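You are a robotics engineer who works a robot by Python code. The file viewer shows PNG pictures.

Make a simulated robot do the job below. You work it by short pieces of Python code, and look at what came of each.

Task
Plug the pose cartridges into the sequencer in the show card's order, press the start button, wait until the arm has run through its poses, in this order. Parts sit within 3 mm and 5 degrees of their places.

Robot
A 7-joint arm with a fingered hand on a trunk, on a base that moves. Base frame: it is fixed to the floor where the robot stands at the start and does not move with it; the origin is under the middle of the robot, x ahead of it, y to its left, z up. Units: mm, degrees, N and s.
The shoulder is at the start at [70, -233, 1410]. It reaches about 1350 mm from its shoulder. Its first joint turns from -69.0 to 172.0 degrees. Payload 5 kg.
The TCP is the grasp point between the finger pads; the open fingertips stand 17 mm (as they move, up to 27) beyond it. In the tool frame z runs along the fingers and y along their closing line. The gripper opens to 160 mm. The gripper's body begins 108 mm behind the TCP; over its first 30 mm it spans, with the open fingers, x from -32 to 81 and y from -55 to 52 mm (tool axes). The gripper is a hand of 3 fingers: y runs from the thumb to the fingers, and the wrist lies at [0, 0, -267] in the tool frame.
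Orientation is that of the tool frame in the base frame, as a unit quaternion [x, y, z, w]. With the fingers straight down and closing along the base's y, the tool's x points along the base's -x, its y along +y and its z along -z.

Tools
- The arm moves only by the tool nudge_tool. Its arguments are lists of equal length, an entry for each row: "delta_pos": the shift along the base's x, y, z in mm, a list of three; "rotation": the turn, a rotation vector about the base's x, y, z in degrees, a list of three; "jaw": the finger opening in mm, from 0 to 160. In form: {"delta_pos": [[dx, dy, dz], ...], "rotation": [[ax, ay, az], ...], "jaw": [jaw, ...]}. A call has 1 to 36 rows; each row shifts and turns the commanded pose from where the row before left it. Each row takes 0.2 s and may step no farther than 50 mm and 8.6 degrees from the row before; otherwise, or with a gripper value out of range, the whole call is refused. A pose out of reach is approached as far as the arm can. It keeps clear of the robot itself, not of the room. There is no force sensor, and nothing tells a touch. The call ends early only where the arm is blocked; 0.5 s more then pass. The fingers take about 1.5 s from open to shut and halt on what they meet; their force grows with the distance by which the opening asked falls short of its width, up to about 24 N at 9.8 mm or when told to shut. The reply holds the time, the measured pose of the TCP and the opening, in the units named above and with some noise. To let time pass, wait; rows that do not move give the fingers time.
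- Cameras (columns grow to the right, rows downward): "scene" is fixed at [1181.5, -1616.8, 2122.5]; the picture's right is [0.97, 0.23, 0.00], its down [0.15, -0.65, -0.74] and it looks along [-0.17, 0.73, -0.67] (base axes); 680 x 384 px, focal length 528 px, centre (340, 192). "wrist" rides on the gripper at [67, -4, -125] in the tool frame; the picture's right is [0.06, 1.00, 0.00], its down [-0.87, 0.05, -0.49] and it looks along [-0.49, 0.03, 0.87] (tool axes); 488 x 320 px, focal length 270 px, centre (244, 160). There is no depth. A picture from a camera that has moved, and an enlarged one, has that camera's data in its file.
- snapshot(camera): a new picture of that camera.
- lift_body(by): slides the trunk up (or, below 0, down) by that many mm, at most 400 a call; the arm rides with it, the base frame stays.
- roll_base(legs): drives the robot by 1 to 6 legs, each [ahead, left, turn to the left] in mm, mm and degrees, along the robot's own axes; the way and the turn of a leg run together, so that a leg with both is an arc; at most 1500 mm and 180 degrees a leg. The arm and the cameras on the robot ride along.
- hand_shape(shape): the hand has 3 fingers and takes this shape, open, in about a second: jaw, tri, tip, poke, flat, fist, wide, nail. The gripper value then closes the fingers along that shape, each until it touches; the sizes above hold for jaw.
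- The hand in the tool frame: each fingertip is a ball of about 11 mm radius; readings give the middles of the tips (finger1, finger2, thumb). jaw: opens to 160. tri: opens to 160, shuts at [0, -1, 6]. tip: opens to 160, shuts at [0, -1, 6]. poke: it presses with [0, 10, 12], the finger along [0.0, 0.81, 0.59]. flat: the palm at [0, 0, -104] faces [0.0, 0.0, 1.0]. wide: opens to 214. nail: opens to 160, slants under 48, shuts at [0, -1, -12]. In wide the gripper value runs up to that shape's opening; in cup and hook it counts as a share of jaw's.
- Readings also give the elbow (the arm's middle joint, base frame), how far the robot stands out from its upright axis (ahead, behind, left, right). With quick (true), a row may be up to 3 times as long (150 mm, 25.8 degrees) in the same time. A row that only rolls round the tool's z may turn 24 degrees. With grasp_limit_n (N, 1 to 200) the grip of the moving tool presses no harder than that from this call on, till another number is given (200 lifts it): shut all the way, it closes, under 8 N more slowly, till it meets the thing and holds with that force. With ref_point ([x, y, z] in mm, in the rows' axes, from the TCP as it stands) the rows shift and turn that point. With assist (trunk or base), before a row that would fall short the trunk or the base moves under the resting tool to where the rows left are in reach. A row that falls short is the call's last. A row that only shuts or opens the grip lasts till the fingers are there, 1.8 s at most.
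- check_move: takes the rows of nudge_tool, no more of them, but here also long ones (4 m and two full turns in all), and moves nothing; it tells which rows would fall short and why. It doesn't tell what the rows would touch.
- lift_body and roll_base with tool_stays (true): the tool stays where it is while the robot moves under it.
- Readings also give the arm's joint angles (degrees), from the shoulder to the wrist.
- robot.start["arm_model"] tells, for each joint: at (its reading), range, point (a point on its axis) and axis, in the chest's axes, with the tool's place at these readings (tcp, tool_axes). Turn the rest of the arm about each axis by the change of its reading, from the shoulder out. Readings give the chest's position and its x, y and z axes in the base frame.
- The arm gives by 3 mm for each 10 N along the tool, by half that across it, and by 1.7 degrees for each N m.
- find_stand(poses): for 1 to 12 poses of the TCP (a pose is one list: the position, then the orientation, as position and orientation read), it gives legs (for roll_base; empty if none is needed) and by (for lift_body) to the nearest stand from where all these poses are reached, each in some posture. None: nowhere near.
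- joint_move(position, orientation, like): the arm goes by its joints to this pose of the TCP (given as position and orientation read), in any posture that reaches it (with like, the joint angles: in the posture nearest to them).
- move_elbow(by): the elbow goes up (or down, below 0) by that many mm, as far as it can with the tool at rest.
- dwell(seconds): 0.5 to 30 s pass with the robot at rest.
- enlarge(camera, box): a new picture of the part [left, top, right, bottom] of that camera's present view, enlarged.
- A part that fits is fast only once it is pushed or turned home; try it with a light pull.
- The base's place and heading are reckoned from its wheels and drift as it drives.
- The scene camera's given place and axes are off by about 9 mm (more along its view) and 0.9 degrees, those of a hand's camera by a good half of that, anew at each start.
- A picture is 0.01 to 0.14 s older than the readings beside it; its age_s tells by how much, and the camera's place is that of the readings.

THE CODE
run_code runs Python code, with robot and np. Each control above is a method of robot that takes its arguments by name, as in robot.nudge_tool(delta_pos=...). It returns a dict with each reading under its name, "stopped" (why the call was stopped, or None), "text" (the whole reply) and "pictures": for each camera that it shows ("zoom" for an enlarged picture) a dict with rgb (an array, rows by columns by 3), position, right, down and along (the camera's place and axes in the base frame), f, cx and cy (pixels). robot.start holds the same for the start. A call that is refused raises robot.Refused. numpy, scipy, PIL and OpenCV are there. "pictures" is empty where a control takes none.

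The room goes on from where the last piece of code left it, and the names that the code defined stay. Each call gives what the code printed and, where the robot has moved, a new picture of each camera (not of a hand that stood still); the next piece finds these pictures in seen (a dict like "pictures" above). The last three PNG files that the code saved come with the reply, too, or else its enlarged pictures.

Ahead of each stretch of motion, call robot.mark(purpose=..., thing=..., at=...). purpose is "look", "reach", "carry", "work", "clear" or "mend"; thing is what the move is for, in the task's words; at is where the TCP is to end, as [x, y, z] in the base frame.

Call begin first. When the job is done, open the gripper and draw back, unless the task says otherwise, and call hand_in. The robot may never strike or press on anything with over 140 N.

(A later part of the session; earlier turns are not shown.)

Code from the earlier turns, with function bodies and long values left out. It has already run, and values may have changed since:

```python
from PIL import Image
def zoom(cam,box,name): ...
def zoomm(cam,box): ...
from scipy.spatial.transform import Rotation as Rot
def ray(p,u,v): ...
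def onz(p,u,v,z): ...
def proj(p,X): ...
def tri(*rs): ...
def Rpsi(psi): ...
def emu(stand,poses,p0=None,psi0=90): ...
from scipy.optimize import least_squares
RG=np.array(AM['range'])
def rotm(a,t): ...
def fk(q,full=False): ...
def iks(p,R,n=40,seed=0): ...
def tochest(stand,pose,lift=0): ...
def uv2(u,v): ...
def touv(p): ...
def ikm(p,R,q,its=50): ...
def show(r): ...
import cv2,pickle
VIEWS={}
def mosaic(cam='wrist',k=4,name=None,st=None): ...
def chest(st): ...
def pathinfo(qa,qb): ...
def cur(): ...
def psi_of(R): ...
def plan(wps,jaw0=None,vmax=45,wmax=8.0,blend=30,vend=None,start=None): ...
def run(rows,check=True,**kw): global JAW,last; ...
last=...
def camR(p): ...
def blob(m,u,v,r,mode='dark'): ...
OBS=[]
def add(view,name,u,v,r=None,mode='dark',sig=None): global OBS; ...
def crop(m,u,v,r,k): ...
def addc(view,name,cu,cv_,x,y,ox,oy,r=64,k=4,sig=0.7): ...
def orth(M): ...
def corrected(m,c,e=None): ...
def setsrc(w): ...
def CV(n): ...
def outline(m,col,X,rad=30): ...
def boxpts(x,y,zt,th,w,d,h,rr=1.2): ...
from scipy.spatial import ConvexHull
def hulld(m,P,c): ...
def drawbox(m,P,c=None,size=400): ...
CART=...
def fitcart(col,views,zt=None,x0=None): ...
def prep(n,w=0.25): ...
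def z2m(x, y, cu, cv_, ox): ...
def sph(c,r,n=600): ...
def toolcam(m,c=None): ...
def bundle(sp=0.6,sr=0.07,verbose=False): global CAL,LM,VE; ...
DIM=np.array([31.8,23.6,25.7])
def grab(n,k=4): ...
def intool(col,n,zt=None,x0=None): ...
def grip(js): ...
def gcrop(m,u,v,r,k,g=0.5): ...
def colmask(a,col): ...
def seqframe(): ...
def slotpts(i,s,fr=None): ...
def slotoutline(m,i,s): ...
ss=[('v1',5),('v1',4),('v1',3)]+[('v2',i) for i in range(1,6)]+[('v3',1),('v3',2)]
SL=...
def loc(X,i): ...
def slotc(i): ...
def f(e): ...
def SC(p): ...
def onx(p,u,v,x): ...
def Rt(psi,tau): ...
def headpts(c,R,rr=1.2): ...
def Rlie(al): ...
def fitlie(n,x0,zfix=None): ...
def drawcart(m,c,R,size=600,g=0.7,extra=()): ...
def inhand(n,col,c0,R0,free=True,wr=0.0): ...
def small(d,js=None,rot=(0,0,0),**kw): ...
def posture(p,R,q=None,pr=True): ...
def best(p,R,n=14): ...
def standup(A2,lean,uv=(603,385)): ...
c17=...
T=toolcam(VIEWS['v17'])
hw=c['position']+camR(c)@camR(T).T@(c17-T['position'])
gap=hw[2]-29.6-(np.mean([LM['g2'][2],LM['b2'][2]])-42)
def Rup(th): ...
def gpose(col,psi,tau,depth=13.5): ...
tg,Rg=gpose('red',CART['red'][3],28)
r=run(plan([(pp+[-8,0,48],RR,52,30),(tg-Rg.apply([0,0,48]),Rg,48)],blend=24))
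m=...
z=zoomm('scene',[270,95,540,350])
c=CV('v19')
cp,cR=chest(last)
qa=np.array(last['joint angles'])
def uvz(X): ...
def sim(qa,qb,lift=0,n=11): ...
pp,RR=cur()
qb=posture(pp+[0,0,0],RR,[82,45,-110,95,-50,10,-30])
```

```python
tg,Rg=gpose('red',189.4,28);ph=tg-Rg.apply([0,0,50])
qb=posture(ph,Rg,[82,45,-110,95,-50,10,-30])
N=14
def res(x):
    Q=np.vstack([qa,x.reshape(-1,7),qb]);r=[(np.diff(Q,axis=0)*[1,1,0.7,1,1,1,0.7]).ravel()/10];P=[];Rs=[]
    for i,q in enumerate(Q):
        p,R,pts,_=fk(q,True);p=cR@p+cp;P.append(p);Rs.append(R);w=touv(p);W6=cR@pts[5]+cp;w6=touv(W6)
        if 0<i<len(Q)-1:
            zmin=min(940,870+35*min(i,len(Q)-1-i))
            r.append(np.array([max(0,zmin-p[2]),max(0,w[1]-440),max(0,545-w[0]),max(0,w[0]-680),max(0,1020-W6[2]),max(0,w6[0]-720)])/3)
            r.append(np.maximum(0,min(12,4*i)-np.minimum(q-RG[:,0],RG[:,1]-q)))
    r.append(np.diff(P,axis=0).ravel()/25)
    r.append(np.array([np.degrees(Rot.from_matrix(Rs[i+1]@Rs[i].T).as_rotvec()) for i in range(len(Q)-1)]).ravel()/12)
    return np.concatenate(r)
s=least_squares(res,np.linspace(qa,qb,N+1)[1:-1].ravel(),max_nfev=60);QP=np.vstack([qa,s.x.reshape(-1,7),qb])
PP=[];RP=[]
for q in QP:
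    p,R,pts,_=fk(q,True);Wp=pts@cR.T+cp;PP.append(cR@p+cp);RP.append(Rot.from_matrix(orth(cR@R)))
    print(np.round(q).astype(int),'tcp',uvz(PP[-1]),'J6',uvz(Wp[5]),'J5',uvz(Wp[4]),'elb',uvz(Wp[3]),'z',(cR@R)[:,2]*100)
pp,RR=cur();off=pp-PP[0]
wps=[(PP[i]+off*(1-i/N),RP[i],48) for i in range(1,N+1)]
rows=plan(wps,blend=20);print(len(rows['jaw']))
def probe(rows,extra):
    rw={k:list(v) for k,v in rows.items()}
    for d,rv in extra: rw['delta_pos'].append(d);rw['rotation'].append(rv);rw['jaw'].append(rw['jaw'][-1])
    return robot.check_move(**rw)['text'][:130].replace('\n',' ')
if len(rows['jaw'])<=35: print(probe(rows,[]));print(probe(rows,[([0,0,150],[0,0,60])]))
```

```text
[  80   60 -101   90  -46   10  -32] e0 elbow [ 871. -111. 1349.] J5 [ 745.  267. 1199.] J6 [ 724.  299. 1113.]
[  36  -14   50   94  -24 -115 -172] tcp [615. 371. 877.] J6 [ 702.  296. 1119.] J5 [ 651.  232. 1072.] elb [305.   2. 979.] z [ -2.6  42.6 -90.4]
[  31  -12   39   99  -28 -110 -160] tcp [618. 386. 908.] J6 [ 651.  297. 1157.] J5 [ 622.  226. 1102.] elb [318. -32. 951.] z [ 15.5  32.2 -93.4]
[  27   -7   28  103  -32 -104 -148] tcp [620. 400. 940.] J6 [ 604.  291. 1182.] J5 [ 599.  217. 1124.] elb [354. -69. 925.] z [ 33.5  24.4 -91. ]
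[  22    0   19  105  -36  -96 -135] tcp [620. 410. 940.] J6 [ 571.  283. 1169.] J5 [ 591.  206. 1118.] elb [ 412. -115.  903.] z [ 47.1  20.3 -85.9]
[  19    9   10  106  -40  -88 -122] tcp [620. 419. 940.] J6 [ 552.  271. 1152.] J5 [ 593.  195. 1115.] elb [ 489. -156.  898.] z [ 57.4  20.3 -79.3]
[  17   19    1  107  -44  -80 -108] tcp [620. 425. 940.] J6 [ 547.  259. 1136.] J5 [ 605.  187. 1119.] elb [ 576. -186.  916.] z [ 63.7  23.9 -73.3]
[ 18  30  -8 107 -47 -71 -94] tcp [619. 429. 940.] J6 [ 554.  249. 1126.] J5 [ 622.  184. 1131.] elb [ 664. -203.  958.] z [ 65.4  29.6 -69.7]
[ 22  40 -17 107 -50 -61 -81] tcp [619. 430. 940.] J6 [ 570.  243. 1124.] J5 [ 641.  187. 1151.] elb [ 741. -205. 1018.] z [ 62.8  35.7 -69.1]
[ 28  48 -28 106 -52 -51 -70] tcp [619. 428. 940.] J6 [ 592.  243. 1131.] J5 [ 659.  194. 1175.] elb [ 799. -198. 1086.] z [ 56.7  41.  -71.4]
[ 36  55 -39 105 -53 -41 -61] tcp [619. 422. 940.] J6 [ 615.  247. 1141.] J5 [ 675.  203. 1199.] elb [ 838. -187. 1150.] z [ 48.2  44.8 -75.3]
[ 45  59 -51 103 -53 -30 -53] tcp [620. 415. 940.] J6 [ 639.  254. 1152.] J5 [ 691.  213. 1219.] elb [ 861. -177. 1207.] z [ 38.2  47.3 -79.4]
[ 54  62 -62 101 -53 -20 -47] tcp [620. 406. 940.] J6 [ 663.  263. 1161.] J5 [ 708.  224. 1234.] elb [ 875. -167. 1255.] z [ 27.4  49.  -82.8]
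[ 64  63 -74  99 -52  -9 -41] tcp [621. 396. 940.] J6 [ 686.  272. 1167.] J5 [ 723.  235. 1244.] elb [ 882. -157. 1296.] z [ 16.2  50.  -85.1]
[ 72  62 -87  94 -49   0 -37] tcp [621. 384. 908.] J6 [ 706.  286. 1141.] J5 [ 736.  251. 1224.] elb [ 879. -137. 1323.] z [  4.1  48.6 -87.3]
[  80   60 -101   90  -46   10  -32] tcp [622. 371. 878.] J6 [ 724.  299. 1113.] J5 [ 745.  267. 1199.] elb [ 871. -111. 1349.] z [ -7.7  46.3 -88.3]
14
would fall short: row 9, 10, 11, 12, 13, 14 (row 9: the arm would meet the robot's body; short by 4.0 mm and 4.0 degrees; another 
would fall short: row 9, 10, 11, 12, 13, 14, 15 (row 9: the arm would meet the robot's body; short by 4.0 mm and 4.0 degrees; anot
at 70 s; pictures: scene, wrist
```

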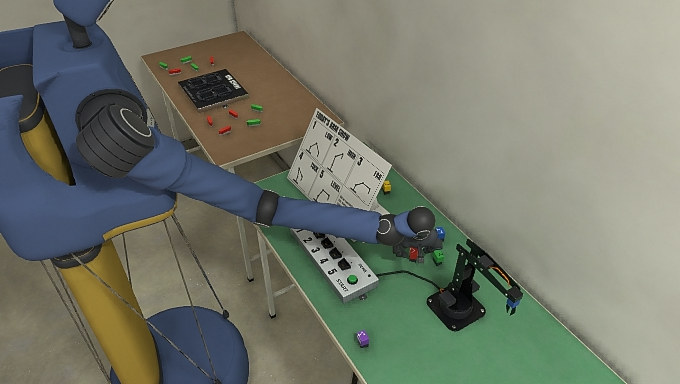

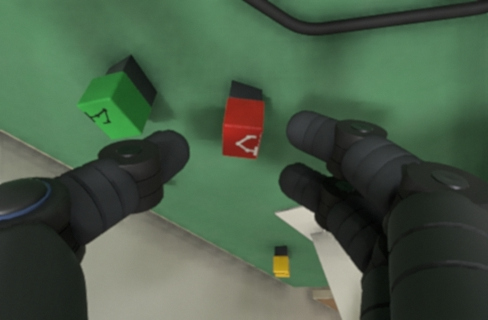

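```python
rows=plan([(PP[1]+off+[0,0,10],RP[1],48),(PP[3]+off+[-15,-15,40],RP[3],48)],blend=20)
robot.mark(purpose='mend',thing='arm posture, before gripping LOW',at=(PP[3]+off+[-15,-15,40]).tolist())
r=run(rows)
cp,cR=chest(last);qa=np.array(last['joint angles'])
def res(qe):
    r=[];P=[]
    for s in np.linspace(0,1,9)[1:]:
        p,R,pts,_=fk(qa+(qe-qa)*s,True);p=cR@p+cp;w=touv(p);W6=cR@pts[5]+cp;P.append(p)
        r+=[max(0,960-p[2]),max(0,w[1]-450),max(0,540-w[0]),max(0,w[0]-700),max(0,p[2]-1120)*0.5]
    el=cR@pts[3]+cp
    return np.r_[np.array(r)/5,(qe-qb)/25,max(0,1230-el[2])/10,np.linalg.norm(P[-1]-ph)/80,np.maximum(0,18-np.minimum(qe-RG[:,0],RG[:,1]-qe))]
s=least_squares(res,QP[11]);qe=s.x;print(qe,pathinfo(qa,qe));sim(qa,qe)
```

```text
5 rows; psi 185.5 {'stopped': None, 'clock': 71.3, 'position': [1185.1, -450.8, 975.9], 'orientation': [0.727, -0.634, 0.115, -0.237], 'width': 48.4, 'fingertips': [[15.2, 35.8, 7.2], [-14.4, 34.7, 5.6], [-0.3, -36.0, 5.1]], 'joint angles': [22.2, -1.0, 18.7, 109.9, -27.8, -101.2, -144.4], 'elbow': [671.3, -639.9, 903.1], 'robot x, y, heading': [276.0, -641.7, 36.8], 'chest position': [283.6, -643.2, 1409.9]}
[ 22.8  72.5 -41.1 123.  -31.8 -41.7 -32.1] (np.float64(0.0), np.float64(154.52436036496314), np.float64(959.6844190467264), np.float64(63.50333808728482))
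tcp [619. 390. 981.] J6 [ 569.  263. 1210.] J5 [ 576.  191. 1150.] elbow [ 402. -110.  904.]
tcp [ 643.  414. 1031.] J6 [ 566.  262. 1236.] J5 [ 586.  190. 1178.] elbow [ 470. -119.  909.]
tcp [ 652.  433. 1073.] J6 [ 559.  258. 1251.] J5 [ 593.  186. 1200.] elbow [ 536. -131.  922.]
tcp [ 649.  446. 1103.] J6 [ 551.  251. 1257.] J5 [ 596.  180. 1214.] elbow [ 599. -147.  941.]
tcp [ 638.  452. 1119.] J6 [ 545.  241. 1254.] J5 [ 600.  171. 1222.] elbow [ 659. -165.  968.]
tcp [ 624.  451. 1120.] J6 [ 543.  228. 1243.] J5 [ 605.  159. 1224.] elbow [ 715. -186. 1001.]
tcp [ 611.  440. 1106.] J6 [ 546.  211. 1225.] J5 [ 613.  144. 1221.] elbow [ 766. -210. 1040.]
tcp [ 604.  420. 1079.] J6 [ 556.  189. 1204.] J5 [ 624.  125. 1214.] elbow [ 811. -235. 1085.]
tcp [ 604.  388. 1043.] J6 [ 572.  162. 1181.] J5 [ 640.  101. 1206.] elbow [ 849. -262. 1134.]
tcp [ 614.  343. 1001.] J6 [ 595.  129. 1159.] J5 [ 660.   73. 1198.] elbow [ 881. -291. 1188.]
tcp [633. 286. 960.] J6 [ 624.   90. 1140.] J5 [ 685.   40. 1193.] elbow [ 904. -321. 1246.]
at 71 s; pictures: scene, wrist
```

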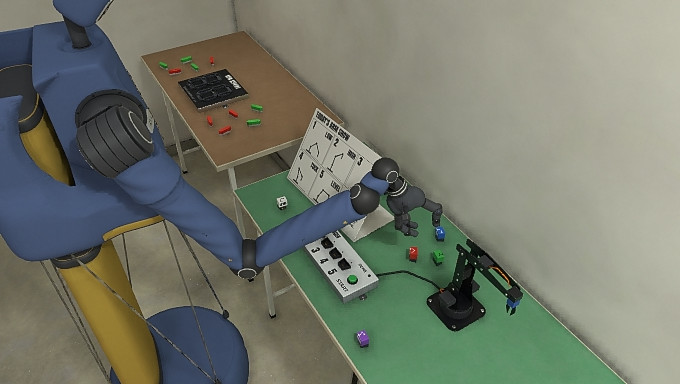

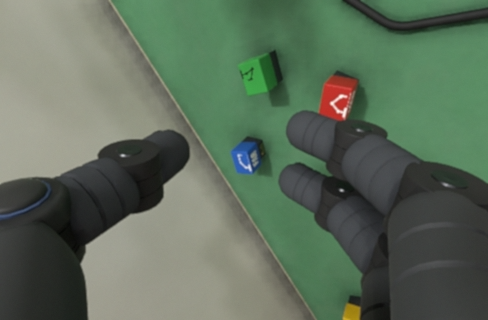

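```python
qm=qa+(qe-qa)*0.9;p_,R_=fk(qm);pm=cR@p_+cp;Rm=Rot.from_matrix(orth(cR@R_));print(qm,pm,pathinfo(qa,qm))
robot.mark(purpose='mend',thing='arm posture, before gripping LOW',at=pm.tolist())
try:
    r=robot.joint_move(position=pm.tolist(),orientation=Rm.as_quat().tolist(),like=qm.tolist());last=r;show(r)
except robot.Refused as ex: print('refused',ex)
rows=plan([(ph+[0,0,25],Rg,48),(ph,Rg,48,25)],blend=20)
print(probe(rows,[]));print(probe(rows,[([0,0,150],[0,0,60])]))
```

```text
[ 22.7  65.1 -35.1 121.7 -31.4 -47.7 -43.3] [1141.9 -476.  1001.5] (np.float64(0.0), np.float64(154.52436036496323), np.float64(980.9592672024958), np.float64(63.52408755360747))
{'stopped': None, 'clock': 76.8, 'position': [1143.9, -475.7, 1003.4], 'orientation': [-0.6, 0.659, -0.026, 0.453], 'width': 48.4, 'fingertips': [[15.2, 35.8, 7.2], [-14.4, 34.7, 5.6], [-0.3, -36.0, 5.1]], 'joint angles': [22.9, 64.3, -34.6, 122.6, -32.7, -49.3, -42.9], 'elbow': [875.2, -1112.0, 1178.1], 'robot x, y, heading': [276.0, -641.7, 36.8], 'chest position': [284.6, -647.3, 1409.9]}
every row is in reach fingertips at the last pose, as now bent (base frame): [[1132.0, -478.0, 863.0], [1128.0, -452.0, 878.0], [1
every row is in reach fingertips at the last pose, as now bent (base frame): [[1162.0, -499.0, 1013.0], [1138.0, -490.0, 1028.0],
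at 77 s; pictures: scene, wrist
```

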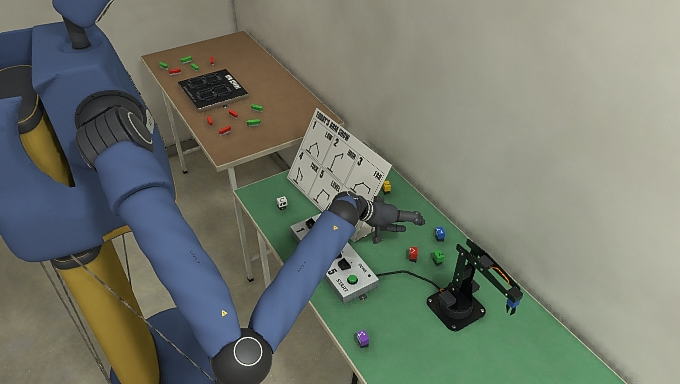

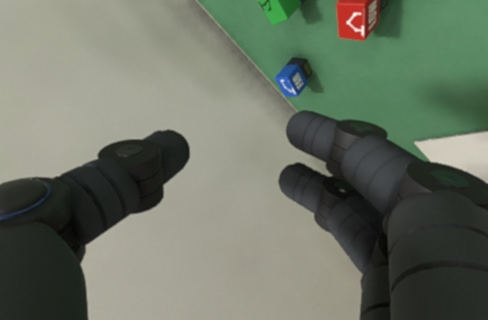

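```python
CART['red']=np.array([1163.2,-436.8,842.3,189.3]);tg,Rg=gpose('red',189.3,28)
robot.mark(purpose='mend',thing='LOW cartridge: grip it for the slot',at=tg.tolist())
r=run(plan([(tg-Rg.apply([0,0,55])+[0,0,10],Rg,46),(tg-Rg.apply([0,0,25]),Rg,44,25),(tg,Rg,42,14)],blend=20))
def seat(n,col,psi_th,depth=13.5):
    """cartridge stands upright: its head in the tool frame, and the shift that centres the grip"""
    p,R=cur();T=toolcam(VIEWS[n]);c0=R.inv().apply(np.array(CART[col][:3])-[0,0,DIM[2]/2]-p);c=outline(T,col,c0)
    def pose(x): return x[:3],R.inv()*Rup(x[3])
    s=least_squares(lambda x:hulld(T,headpts(*pose(x)),c),np.r_[c0,psi_th],loss='cauchy');cc,RR=pose(s.x)
    d=R.apply(cc-[0,0,6])+[0,0,DIM[2]/2-depth]
    print(n,'head in tool',cc,'theta %.1f'%s.x[3],'dpsi %.1f'%((s.x[3]-psi_of(R)+90)%180-90),'shift',d,'res',np.median(np.abs(s.fun)).round(2))
    return cc,RR,d,(s.x[3]-psi_of(R)+90)%180-90,drawcart(T,cc,RR)
if r:
    m=grab('v20');cc,RR,d,dps,im=seat('v20','red',189.3)
    Image.fromarray(m['rgb'][250:1050,400:1600]).save('a.png');Image.fromarray(im).save('b.png')
```

```text
10 rows; psi 189.5 {'stopped': None, 'clock': 79.3, 'position': [1162.2, -441.4, 831.0], 'orientation': [0.74, -0.627, -0.187, -0.155], 'width': 44.0, 'fingertips': [[14.7, 31.6, 6.1], [-15.3, 31.8, 6.3], [0.0, -32.8, 5.5]], 'joint angles': [42.7, 50.6, -44.4, 84.4, -71.3, -8.8, -46.9], 'elbow': [942.5, -957.1, 1150.8], 'robot x, y, heading': [276.0, -641.7, 36.8], 'chest position': [285.9, -645.7, 1408.2]}
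cam in tool [  65.3   -2.4 -124.3] [-0.06, -0.2, -0.11]
v20 head in tool [-2.9 -2.2  3.6] theta 189.4 dpsi -0.2 shift [2.  1.7 2.8] res 1.0
at 79 s; pictures: scene, wrist, a.png, b.png
```

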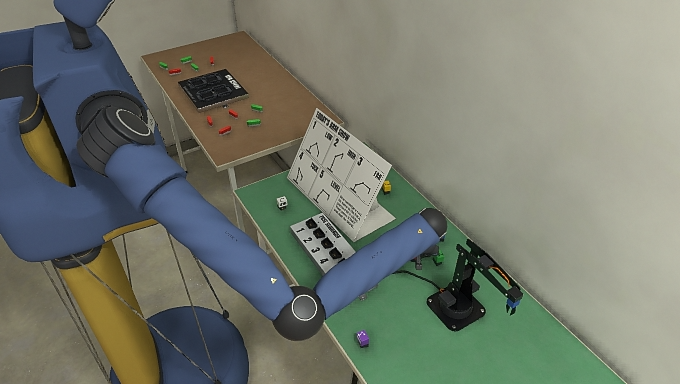

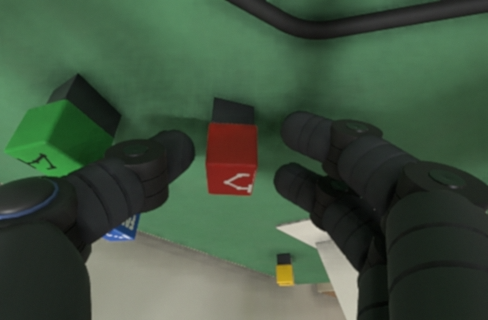

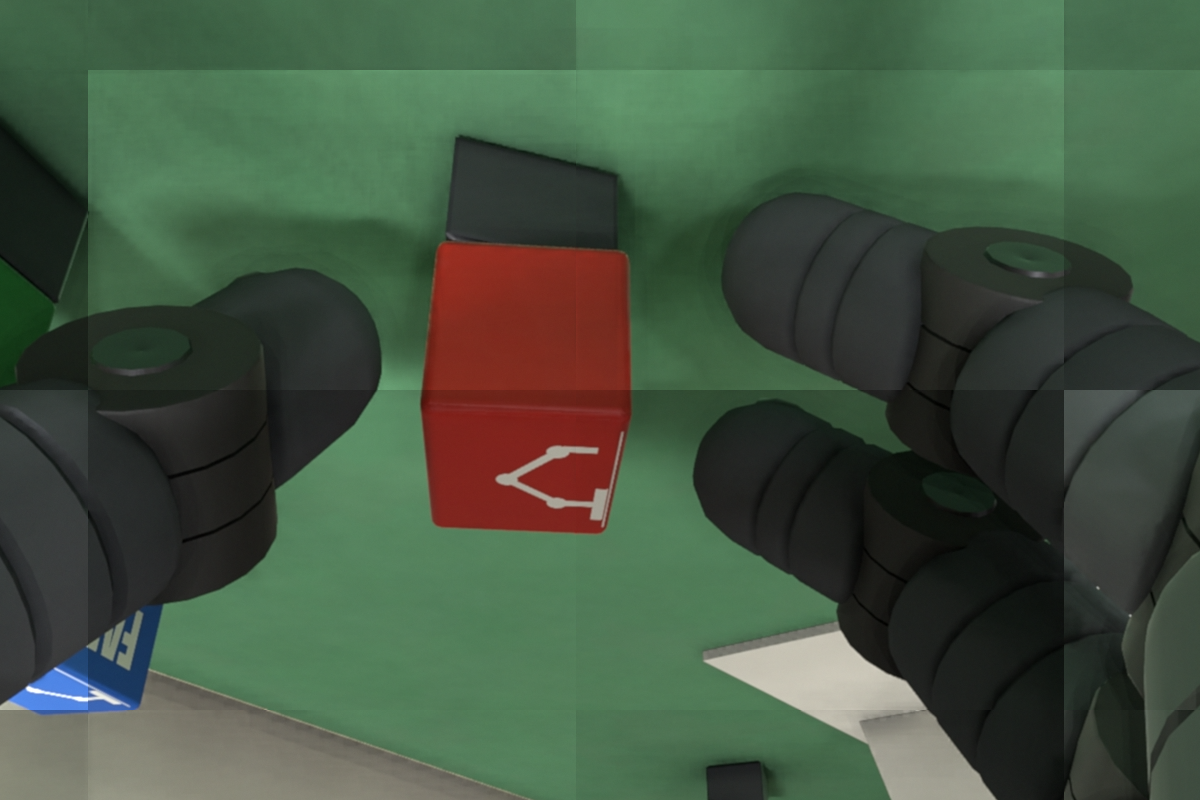

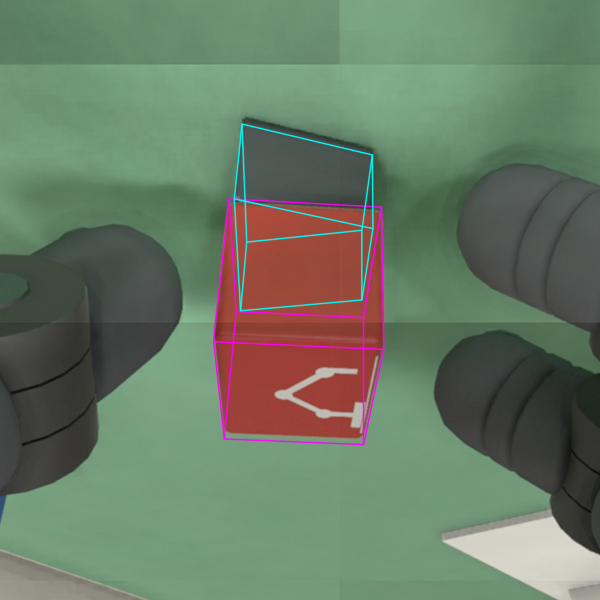

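```python
RRAD=1.2
def headpts(c,R,dim=None,rr=None):
    dim=DIM if dim is None else dim;rr=RRAD if rr is None else rr
    S=np.array([[np.cos(a)*np.cos(b),np.sin(a)*np.cos(b),np.sin(b)] for a in np.radians([0,30,60,90]) for b in np.radians([0,30,60])]+[[0,0,1]])
    P=np.vstack([(np.array([dim[1],dim[0],dim[2]])/2-rr+rr*S)*[a,b,c_] for a in(-1,1) for b in(-1,1) for c_ in(-1,1)])
    return R.apply(P)+c
items=[('v5','red',[943,2,829],'up',308.5),('v8','red',[1002,14,812],'lie',57.3),('v9','red',[1002,15,812],'lie',57.3),('v13','red',[1156,-437,812],'lie',13.3),('v14','red',[1156,-437,812],'lie',13.3),('v15','red',[1156,-437,812],'lie',13.3),('v18','red',[1163,-436,829],'up',189.3),('v19','red',[1163,-436,829],'up',189.3),('v20','red',[1163,-436,829],'up',189.3),('v18','blue',[1238,-326,829],'up',205.9),('v4','yellow',[1020,-131,829],'up',25.9)]
ms=[CV(i[0]) for i in items];cs_=[outline(m,i[1],i[2])[::3] for m,i in zip(ms,items)]
def f(x):
    r=[hulld(m,headpts(x[3+4*k:6+4*k],(Rup if i[3]=='up' else Rlie)(x[6+4*k]),[32,x[0],x[1]],x[2]),c) for k,(m,i,c) in enumerate(zip(ms,items,cs_))]
    return np.concatenate(r)
s=least_squares(f,np.r_[24,25,1.2,np.ravel([[*i[2],i[4]] for i in items])],loss='cauchy',max_nfev=25)
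with np.printoptions(precision=2): print(s.x[:3],np.median(np.abs(s.fun)))
for k,i in enumerate(items): print(i[:2],i[3],s.x[3+4*k:7+4*k])
c=CV('v20');print([onz(c,400+u,250+v,z) for u,v in[(458,136),(619,175)] for z in(799,800,801)])
```

```text
[24.   25.21  1.57] 0.3574793558609599
('v5', 'red') up [942.8   3.1 829.8 308.4]
('v8', 'red') lie [1002.3   15.2  813.3   57.1]
('v9', 'red') lie [1001.9   16.3  812.2   57.5]
('v13', 'red') lie [1156.4 -437.8  811.3   13.2]
('v14', 'red') lie [1155.9 -437.6  810.5   13.5]
('v15', 'red') lie [1155.9 -437.5  811.7   13.2]
('v18', 'red') up [1163.  -436.   829.7  189.3]
('v19', 'red') up [1163.  -437.   829.7  189.3]
('v20', 'red') up [1163.2 -436.2  829.2  189.2]
('v18', 'blue') up [1238.  -324.   829.6  206.2]
('v4', 'yellow') up [1019.5 -131.1  828.7   25.9]
[array([1176.3, -449.9,  799. ]), array([1176.4, -450.9,  800. ]), array([1176.5, -451.9,  801. ]), array([1153.7, -448. ,  799. ]), array([1154., -449.,  800.]), array([1154.2, -450. ,  801. ])]
at 79 s; pictures: none, as the robot has not moved
```

```python
DIM=np.array([32,24,25.2]);RRAD=1.55;PLUG=np.array([[sx*11,sy*(10.3 if sx>0 else 15.8),z] for sx in(-1,1) for sy in(-1,1) for z in(-12.6,-29.7)])
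cc,RR,d,dps,im=seat('v20','red',189.3,13.0)
r=small(d,[36]);r=small([0,0,0],[0],grasp_limit_n=6)
m=grab('v21');cH,RH,d,dps,im=seat('v21','red',189.3,13.0)
Image.fromarray(m['rgb'][250:1050,400:1600]).save('a.png');Image.fromarray(im).save('b.png')
```

```text
v20 head in tool [-2.6 -2.3  3.7] theta 189.2 dpsi -0.3 shift [2.  1.6 2.8] res 0.27
1 rows; psi 189.5 {'stopped': None, 'clock': 80.0, 'position': [1162.5, -439.5, 834.5], 'orientation': [0.74, -0.627, -0.187, -0.156], 'width': 36.9, 'fingertips': [[14.5, 27.5, 6.1], [-14.5, 27.4, 5.9], [-0.3, -29.0, 3.7]], 'joint angles': [43.1, 50.5, -44.4, 84.3, -71.6, -8.8, -46.8], 'elbow': [945.6, -955.0, 1149.5], 'robot x, y, heading': [276.0, -641.7, 36.8], 'chest position': [285.9, -645.5, 1408.2]}
1 rows; psi 189.5 {'stopped': None, 'clock': 81.0, 'position': [1162.5, -439.6, 834.3], 'orientation': [0.74, -0.627, -0.187, -0.156], 'width': 20.5, 'fingertips': [[15.3, 20.7, 5.8], [-15.8, 19.5, 5.9], [0.6, -21.8, 4.6]], 'joint angles': [43.1, 50.5, -44.4, 84.3, -71.6, -8.8, -46.8], 'elbow': [945.6, -955.0, 1149.5], 'robot x, y, heading': [276.0, -641.7, 36.8], 'chest position': [286.0, -645.6, 1408.2]}
cam in tool [  64.7   -4.4 -124.9] [0.07, -0.06, -0.01]
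v21 head in tool [ 0.6 -0.4  5.1] theta 188.5 dpsi -1.0 shift [ 0.5 -0.9  0.2] res 0.44
at 81 s; pictures: scene, wrist, a.png, b.png
```

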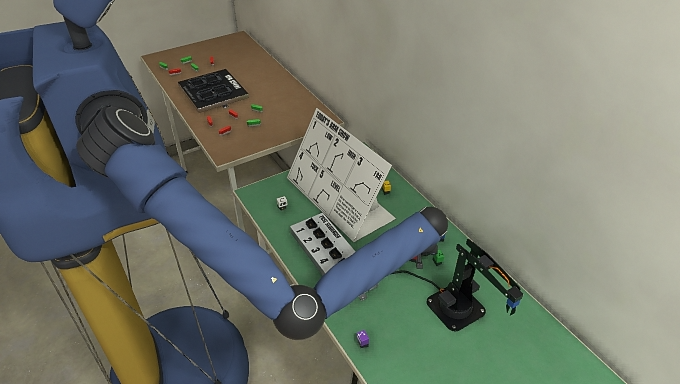

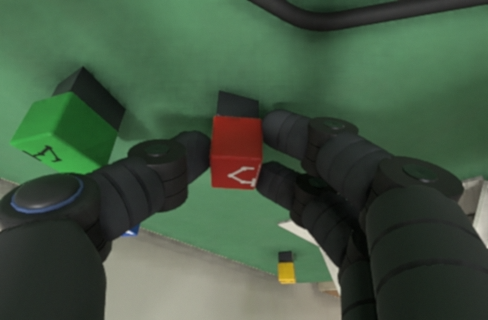

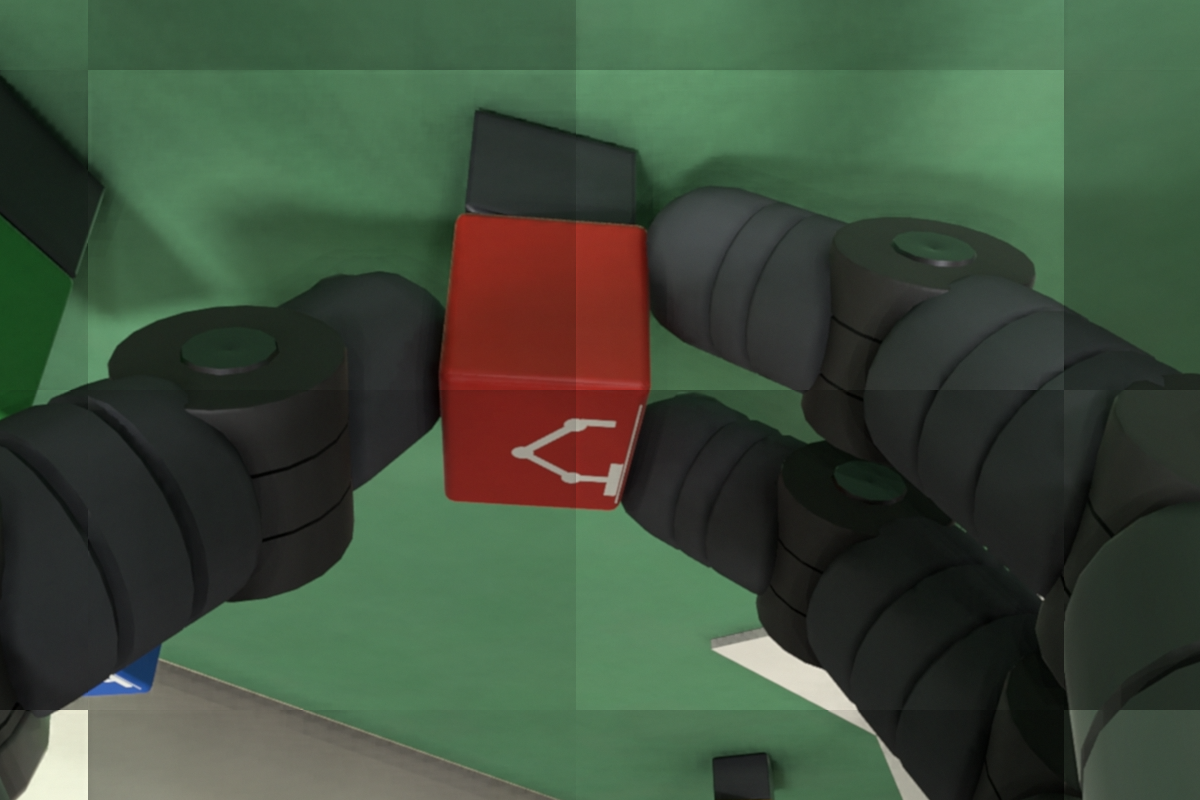

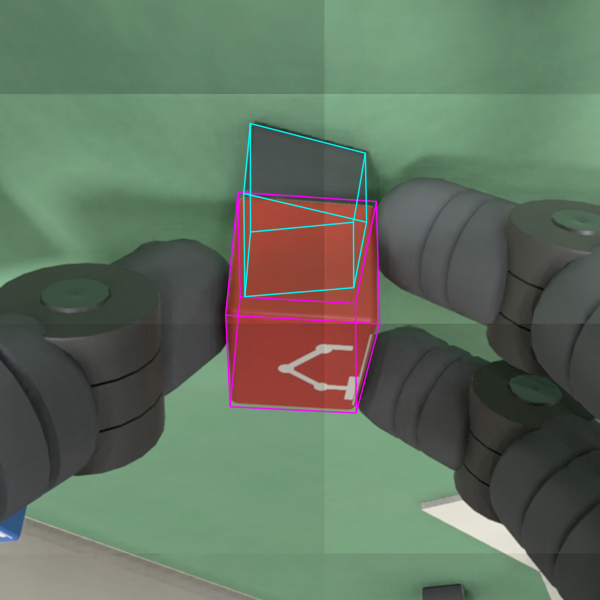

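```python
bundle();CVs={v:CV(v) for v in('v1','v2','v3')};fr=seqframe();Cs=[slotoutline(CVs[v],i,SL) for v,i in ss]
SL=least_squares(lambda x:np.concatenate([hulld(CVs[v],slotpts(i,x,fr),c) for (v,i),c in zip(ss,Cs)]),SL,loss='cauchy').x;print(SL)
PSI=np.degrees(np.arctan2(fr[2][1],fr[2][0]));print(PSI,[slotc(i) for i in(1,5)],fr[0])
def overslot(i,gap,cH,RH):
    Rh=Rup(PSI+180)*RH.inv();return slotc(i)+[0,0,29.7+gap]-Rh.apply(cH),Rh
th,Rh=overslot(1,9,cH,RH);pp,RR=cur();print(th)
robot.mark(purpose='carry',thing='LOW cartridge to slot 1',at=(th-[0,0,22]).tolist())
r=run(plan([(pp+[0,0,25],RR,0,20),(np.r_[uv2(595,350),915],Rt(195,28),0),(np.r_[uv2(540,180),930],Rt(218,28),0),(th+[0,0,30],Rh,0),(th,Rh,0,18)],blend=24))
if r:
    m=grab('v22');Image.fromarray(m['rgb']).save('a.png')
```

```text
cal [ 1.96 -3.26  5.    0.03  0.63  0.19  0.  ] sd [0.43 0.44 0.86 0.07 0.07 0.08 0.  ] rms 0.28 cost 19.5
[ -0.6 -14.4 -43.   41.3  26.6   0.7  13.6]
45.18074026630862 [array([ 805.1, -401.5,  849. ]), array([ 955.6, -551. ,  849. ])] [ 900.8 -455.7  835.4]
[ 806.2 -403.   892.4]
15 rows; psi 225.9 {'stopped': None, 'clock': 84.2, 'position': [807.4, -401.0, 893.6], 'orientation': [0.899, -0.365, -0.226, -0.089], 'width': 20.2, 'fingertips': [[15.3, 20.7, 5.8], [-15.8, 19.5, 5.9], [0.6, -21.8, 4.6]], 'joint angles': [54.3, 52.0, -69.2, 120.4, -70.9, -5.4, -39.7], 'elbow': [974.1, -936.2, 1201.3], 'robot x, y, heading': [276.0, -641.7, 36.8], 'chest position': [285.9, -643.6, 1408.7]}
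cam in tool [  67.    -2.7 -124.3] [0.1, 0.04, -0.16]
at 84 s; pictures: scene, wrist, a.png
```

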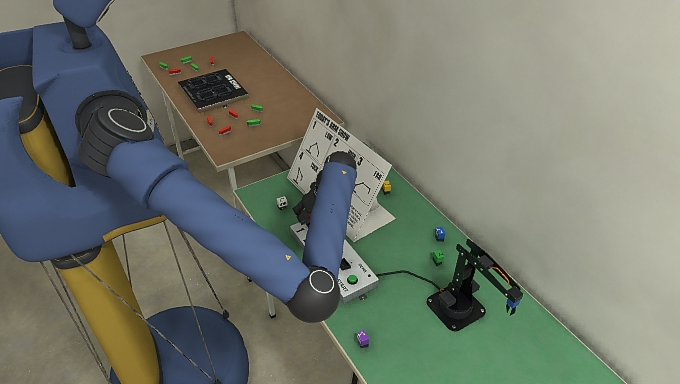

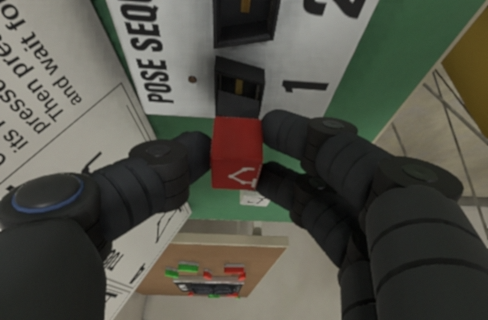

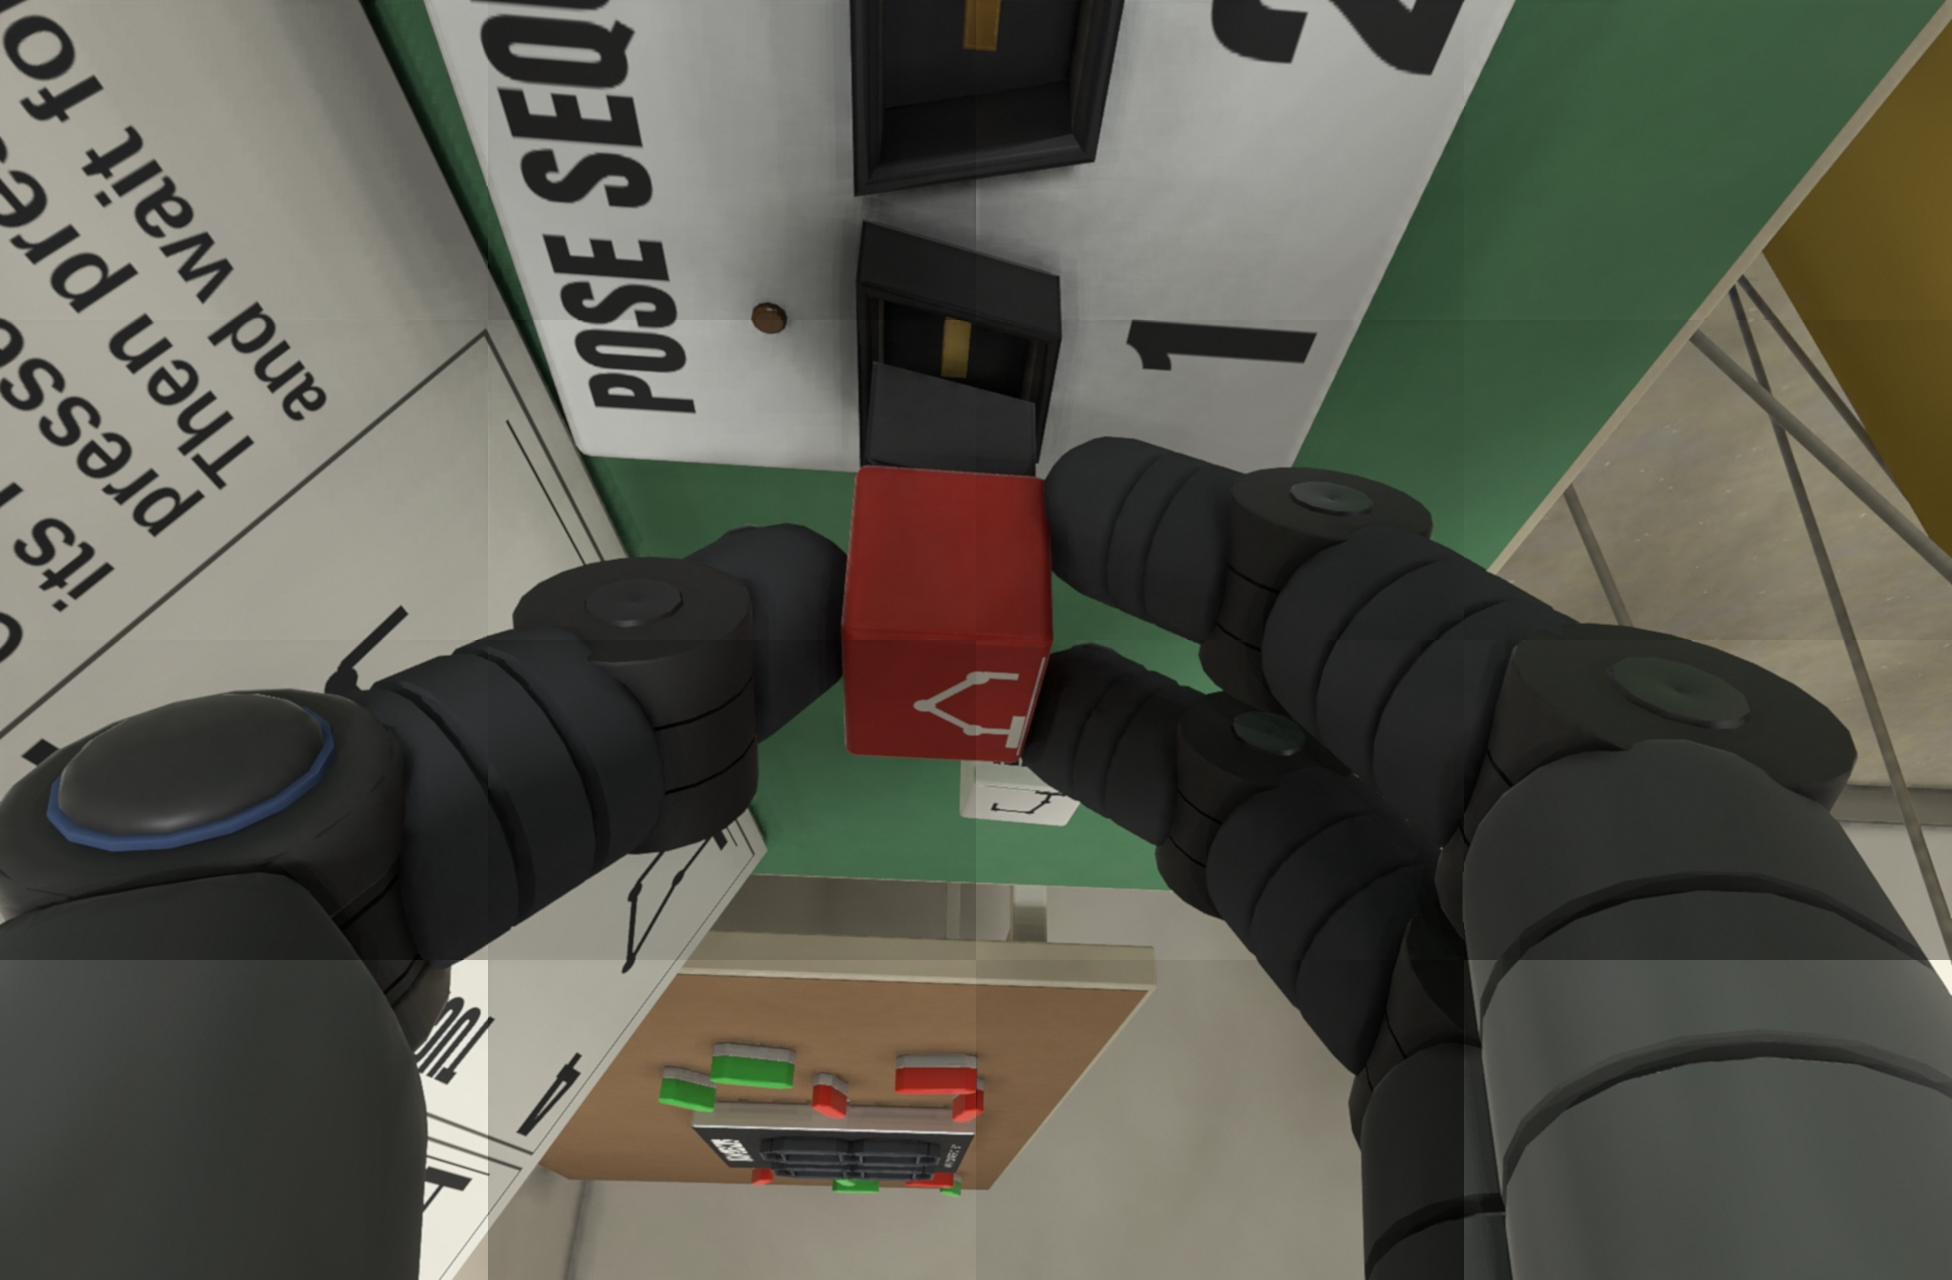

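```python
from scipy.ndimage import map_coordinates,gaussian_filter
def edgepts(m,i,vmax=440,rng=14):
    g=np.log(gaussian_filter(m['rgb'].astype(float).mean(2),1.0)+10);q=proj(m,slotpts(i,SL));H=ConvexHull(q);vs=q[H.vertices];out=[]
    for a,b in zip(vs,np.roll(vs,-1,0)):
        L=np.linalg.norm(b-a);t=(b-a)/L;n=np.array([t[1],-t[0]])
        if n@(a-q.mean(0))<0: n=-n
        for s_ in np.arange(8,L-8,5):
            c=a+t*s_
            if not(rng<c[1]<vmax) or abs(c[1]-320)<4 and abs(n[1])>.5 or abs(c[0]-976)<4: continue
            k=np.arange(-rng,rng+.1,.5);P=c+k[:,None]*n;v=map_coordinates(g,[P[:,1]-.5,P[:,0]-.5],order=1);dv=np.gradient(np.exp(v))
            j=dv.argmax()
            if 2<j<len(k)-3 and v[min(j+6,len(k)-1)]-v[max(0,j-6)]>0.3: out.append(P[j])
    return np.array(out)
def slotfit(n,i):
    m0=CV(n);e=np.zeros(6);sl=[k for k in(i,i+1) if k<=5]
    for it,rng in enumerate((22,10,6)):
        m=corrected(m0,np.zeros(6),e);E={k:edgepts(m,k,rng=rng) for k in sl}
        led=np.array(blob(m0,*proj(m,LM['L%d'%i]),28,'dark'))
        def f(e):
            m=corrected(m0,np.zeros(6),e)
            return np.r_[np.concatenate([hulld(m,slotpts(k,SL),E[k])-.5 for k in sl if len(E[k])])/4,(proj(m,LM['L%d'%i])-led)/2.5,e[:3]/1.5,e[3:]/0.12]
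        s=least_squares(f,e,loss='cauchy');e=s.x
    m=corrected(m0,np.zeros(6),e);a=(255*(m['rgb']/255.)**.6).astype(np.uint8)
    for k in sl:
        q=proj(m,slotpts(k,SL));cv2.polylines(a,[((q[ConvexHull(q).vertices]-.5)*16).astype(np.int32)],True,(255,0,255),1,cv2.LINE_AA,4)
        for x,y in E[k]: cv2.circle(a,(int(x),int(y)),1,(0,255,0),-1)
    cv2.circle(a,tuple(proj(m,LM['L%d'%i]).astype(int).tolist()),3,(0,255,255),-1)
    with np.printoptions(precision=2): print('camera shift',e,'res',(4*np.median(np.abs(s.fun[:-8]))).round(2),'led',s.fun[-8:-6]*2.5)
    return m,a
def plugcorners(T,cc,RR):
    """the plug's bottom edge that faces the camera, found in the picture"""
    P=RR.apply(PLUG[::1])+cc;B=P[1::2];q=proj(T,B);idx=np.argsort(q[:,1])[:2];return B[idx],q[idx]
def align(n,i,col,cH,RH,wr=40):
    m,a=slotfit(n,i);T=toolcam(VIEWS[n]);cc,RR,_=inhand(n,col,cH,RH,wr=wr)
    Rw=Rot.from_matrix(camR(m)@camR(T).T);hw=m['position']+Rw.apply(cc-T['position']);Rc=Rw*RR
    bot=hw+Rc.apply([0,0,-29.7]);c_,e_,n_,_=seqframe();d=slotc(i)-bot;rv=np.degrees((Rup(PSI+180)*Rc.inv()).as_rotvec())
    with np.printoptions(precision=2): print('to slot: along row %.2f, back %.2f, rim below plug %.2f'%(d@e_,d@n_,-d[2]),'turn',rv)
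    for B,colr in((Rc.apply(PLUG)+hw,(0,255,255)),):
        q=((proj(m,B)-.5)*16).astype(int)
        for k in range(8):
            for b in(1,2,4):
                if not k&b: cv2.line(a,tuple(q[k].tolist()),tuple(q[k|b].tolist()),colr,1,cv2.LINE_AA,4)
    Image.fromarray(a[0:800,600:1400]).resize((1200,1200),Image.BICUBIC).save('b.png')
    return d,rv,cc,RR
d,rv,cc,RR=align('v22',1,'red',cH,RH)
```

```text
camera shift [-1.46  3.08  0.75 -1.41 -0.05  0.05] res 0.51 led [-1.45  6.02]
v22 head in tool [ 0.7 -0.2  4.4] rot [-0. -0.  0.] res 0.35
to slot: along row 1.46, back -0.76, rim below plug 9.17 turn [1.51 0.13 0.21]
at 84 s; pictures: b.png
```

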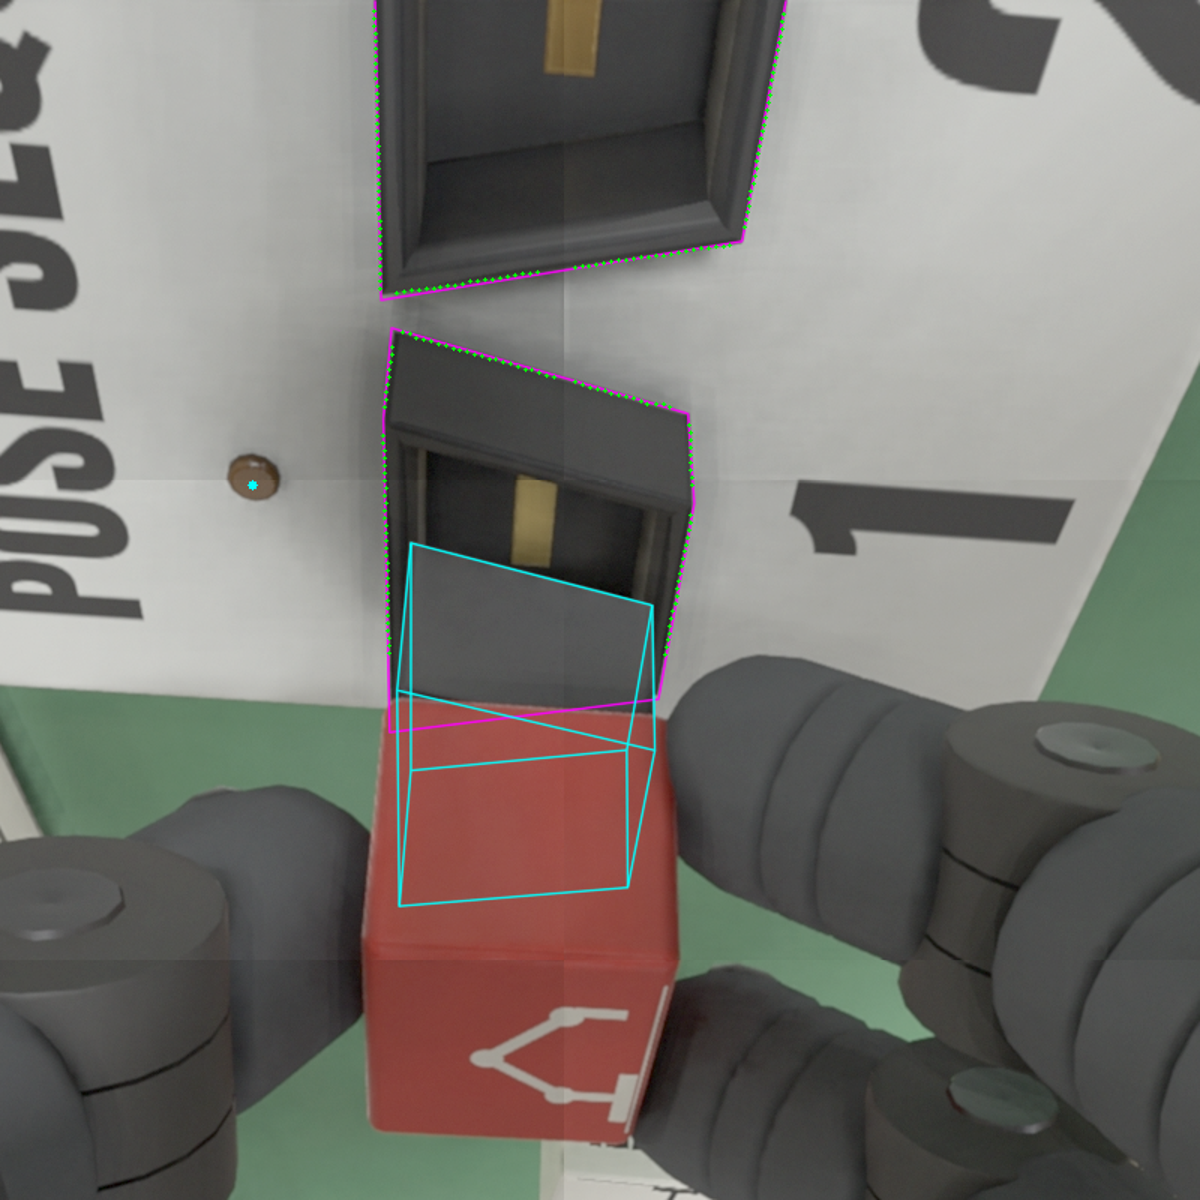

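```python
def rob(r): return np.sign(r)*np.sqrt(np.log1p(r*r))
add('v22','L1',*blob(VIEWS['v22'],769,318,28),sig=2);bundle()
SS=ss+[('v7',4),('v7',5),('v14',5),('v14',4),('v22',1),('v22',2)];vs=sorted({v for v,i in SS});Ev={v:np.zeros(3) for v in vs}
M0={v:CV(v) for v in vs};fr=seqframe()
for rng in (9,5):
    Es=[edgepts(corrected(M0[v],np.zeros(6),np.r_[Ev[v],0,0,0]),i,vmax=440 if v=='v22' else 1270,rng=rng if v=='v22' else 4) for v,i in SS]
    def f(x):
        r=[];Ms={v:corrected(M0[v],np.zeros(6),np.r_[x[7+3*k:10+3*k],0,0,0]) for k,v in enumerate(vs)}
        for (v,i),E in zip(SS,Es):
            if len(E): r.append(rob((hulld(Ms[v],slotpts(i,x[:7],fr),E)-.5)/0.7)/2.5)
        for o in OBS:
            if o[0] in vs and o[1][0]=='L': r.append((proj(Ms[o[0]],LM[o[1]])-o[2:4])/o[4])
        return np.r_[np.concatenate(r),x[7:]/0.7]
    s=least_squares(f,np.r_[SL,np.ravel([Ev[v] for v in vs])]);SL=s.x[:7];Ev={v:s.x[7+3*k:10+3*k] for k,v in enumerate(vs)}
    with np.printoptions(precision=2): print(SL,Ev,s.cost)
def slotc(i):
    c,e,n,pitch=seqframe();return c+e*(pitch*(i-3)+SL[0])+n*(SL[1]+SL[2])/2+[0,0,SL[6]]
def slotfit(n,i):
    m0=CV(n);e=np.zeros(6);sl=[k for k in(i,i+1) if k<=5]
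    for it,rng in enumerate((24,10,6)):
        m=corrected(m0,np.zeros(6),e);E={k:edgepts(m,k,rng=rng) for k in sl}
        led=np.array(blob(m0,*proj(m,LM['L%d'%i]),30,'dark'))
        def f(e):
            m=corrected(m0,np.zeros(6),e)
            return np.r_[rob(np.concatenate([hulld(m,slotpts(k,SL),E[k])-.5 for k in sl if len(E[k])])/(1+2*(it==0)))/3,(proj(m,LM['L%d'%i])-led)/2,e[:3]/1.2,e[3:]/0.06]
        s=least_squares(f,e);e=s.x
    m=corrected(m0,np.zeros(6),e);a=(255*(m['rgb']/255.)**.6).astype(np.uint8)
    for k in sl:
        q=proj(m,slotpts(k,SL));cv2.polylines(a,[((q[ConvexHull(q).vertices]-.5)*16).astype(np.int32)],True,(255,0,255),1,cv2.LINE_AA,4)
        for x,y in E[k]: cv2.circle(a,(int(x),int(y)),1,(0,255,0),-1)
    cv2.circle(a,tuple(proj(m,LM['L%d'%i]).astype(int).tolist()),3,(0,255,255),-1)
    with np.printoptions(precision=2): print('camera shift',e,'res',(3*np.median(np.abs(s.fun[:-8]))).round(2),'led',s.fun[-8:-6]*2)
    return m,a
PSI=np.degrees(np.arctan2(seqframe()[2][1],seqframe()[2][0]))
cH,RH,_,_,_=seat('v21','red',189.3,13.0)
d,rv,cc,RR=align('v22',1,'red',cH,RH);print(d)
```

```text
cal [ 2.19 -3.24  5.4   0.03  0.59  0.2   0.  ] sd [0.39 0.43 0.68 0.07 0.07 0.07 0.  ] rms 0.29 cost 20.3
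[ -0.39 -14.64 -43.16  40.18  25.95   1.04  13.93] {'v1': array([-0.09,  0.06, -0.21]), 'v14': array([-0.43,  0.1 , -0.17]), 'v2': array([-0.05,  0.06, -0.18]), 'v22': array([-0.19,  0.07, -0.44]), 'v3': array([-0.03,  0.05, -0.15]), 'v7': array([-0.04,  0.05,  0.2 ])} 27.121111139270862
[ -0.34 -14.65 -43.17  40.27  26.13   1.21  13.88] {'v1': array([-0.09,  0.06, -0.2 ]), 'v14': array([-0.44,  0.24, -0.24]), 'v2': array([-0.04, -0.01, -0.07]), 'v22': array([-0.18,  0.04, -0.41]), 'v3': array([-0.02,  0.03, -0.13]), 'v7': array([-0.06,  0.05,  0.25])} 15.111837883815397
Traceback (most recent call last):
  File "code56", line 36, in <module>
    cH,RH,_,_,_=seat('v21','red',189.3,13.0)
                ~~~~^^^^^^^^^^^^^^^^^^^^^^^^
  File "code51", line 7, in seat
    p,R=cur();T=toolcam(VIEWS[n]);c0=R.inv().apply(np.array(CART[col][:3])-[0,0,DIM[2]/2]-p);c=outline(T,col,c0)
                                                                                               ~~~~~~~^^^^^^^^^^
  File "code19", line 14, in outline
    a=m['rgb'][v0:int(v)+r,u0:int(u)+r];k=cv2.morphologyEx(colmask(a,col).astype(np.uint8),cv2.MORPH_OPEN,np.ones((3,3),np.uint8))
                                          ~~~~~~~~~~~~~~~~^^^^^^^^^^^^^^^^^^^^^^^^^^^^^^^^^^^^^^^^^^^^^^^^^^^^^^^^^^^^^^^^^^^^^^^^
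cv2.error: OpenCV(4.12.0) /io/opencv/modules/imgproc/src/morph.dispatch.cpp:1178: error: (-215:Assertion failed) !_src.empty() in function 'morphologyEx'
at 84 s; pictures: none, as the robot has not moved
```

```python
def seat(n,col,psi_th,depth=13.0):
    st=VIEWS[n]['state'];p=np.array(st['position']);R=Rot.from_quat(st['orientation']);T=toolcam(VIEWS[n]);c0=R.inv().apply(np.array(CART[col][:3])-[0,0,DIM[2]/2]-p);c=outline(T,col,c0)
    def pose(x): return x[:3],R.inv()*Rup(x[3])
    s=least_squares(lambda x:hulld(T,headpts(*pose(x)),c),np.r_[c0,psi_th],loss='cauchy');cc,RR=pose(s.x)
    d=R.apply(cc-[0,0,6])+[0,0,DIM[2]/2-depth]
    print(n,'head in tool',cc,'theta %.1f'%s.x[3],'dpsi %.1f'%((s.x[3]-psi_of(R)+90)%180-90),'shift',d,'res',np.median(np.abs(s.fun)).round(2))
    return cc,RR,d,(s.x[3]-psi_of(R)+90)%180-90,drawcart(T,cc,RR)
cH,RH,_,_,_=seat('v21','red',189.3)
d,rv,cc,RR=align('v22',1,'red',cH,RH);print(d)
Image.fromarray(np.hstack([VIEWS[n]['rgb'][330:790,800:1100] for n in('v21','v22')])).resize((1200,920),Image.BICUBIC).save('a.png')
```

```text
v21 head in tool [ 0.4 -0.2  5.4] theta 188.5 dpsi -1.0 shift [ 0.3 -0.6 -0. ] res 0.44
camera shift [-0.17  0.05 -0.41  0.    0.    0.01] res 0.02 led [-0.34  1.09]
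v22 head in tool [ 0.5 -0.   4.7] rot [ 0. -0.  0.] res 0.34
to slot: along row 0.59, back -0.32, rim below plug 9.67 turn [0.11 0.06 0.25]
[ 0.2 -0.6 -9.7]
at 84 s; pictures: b.png, a.png
```

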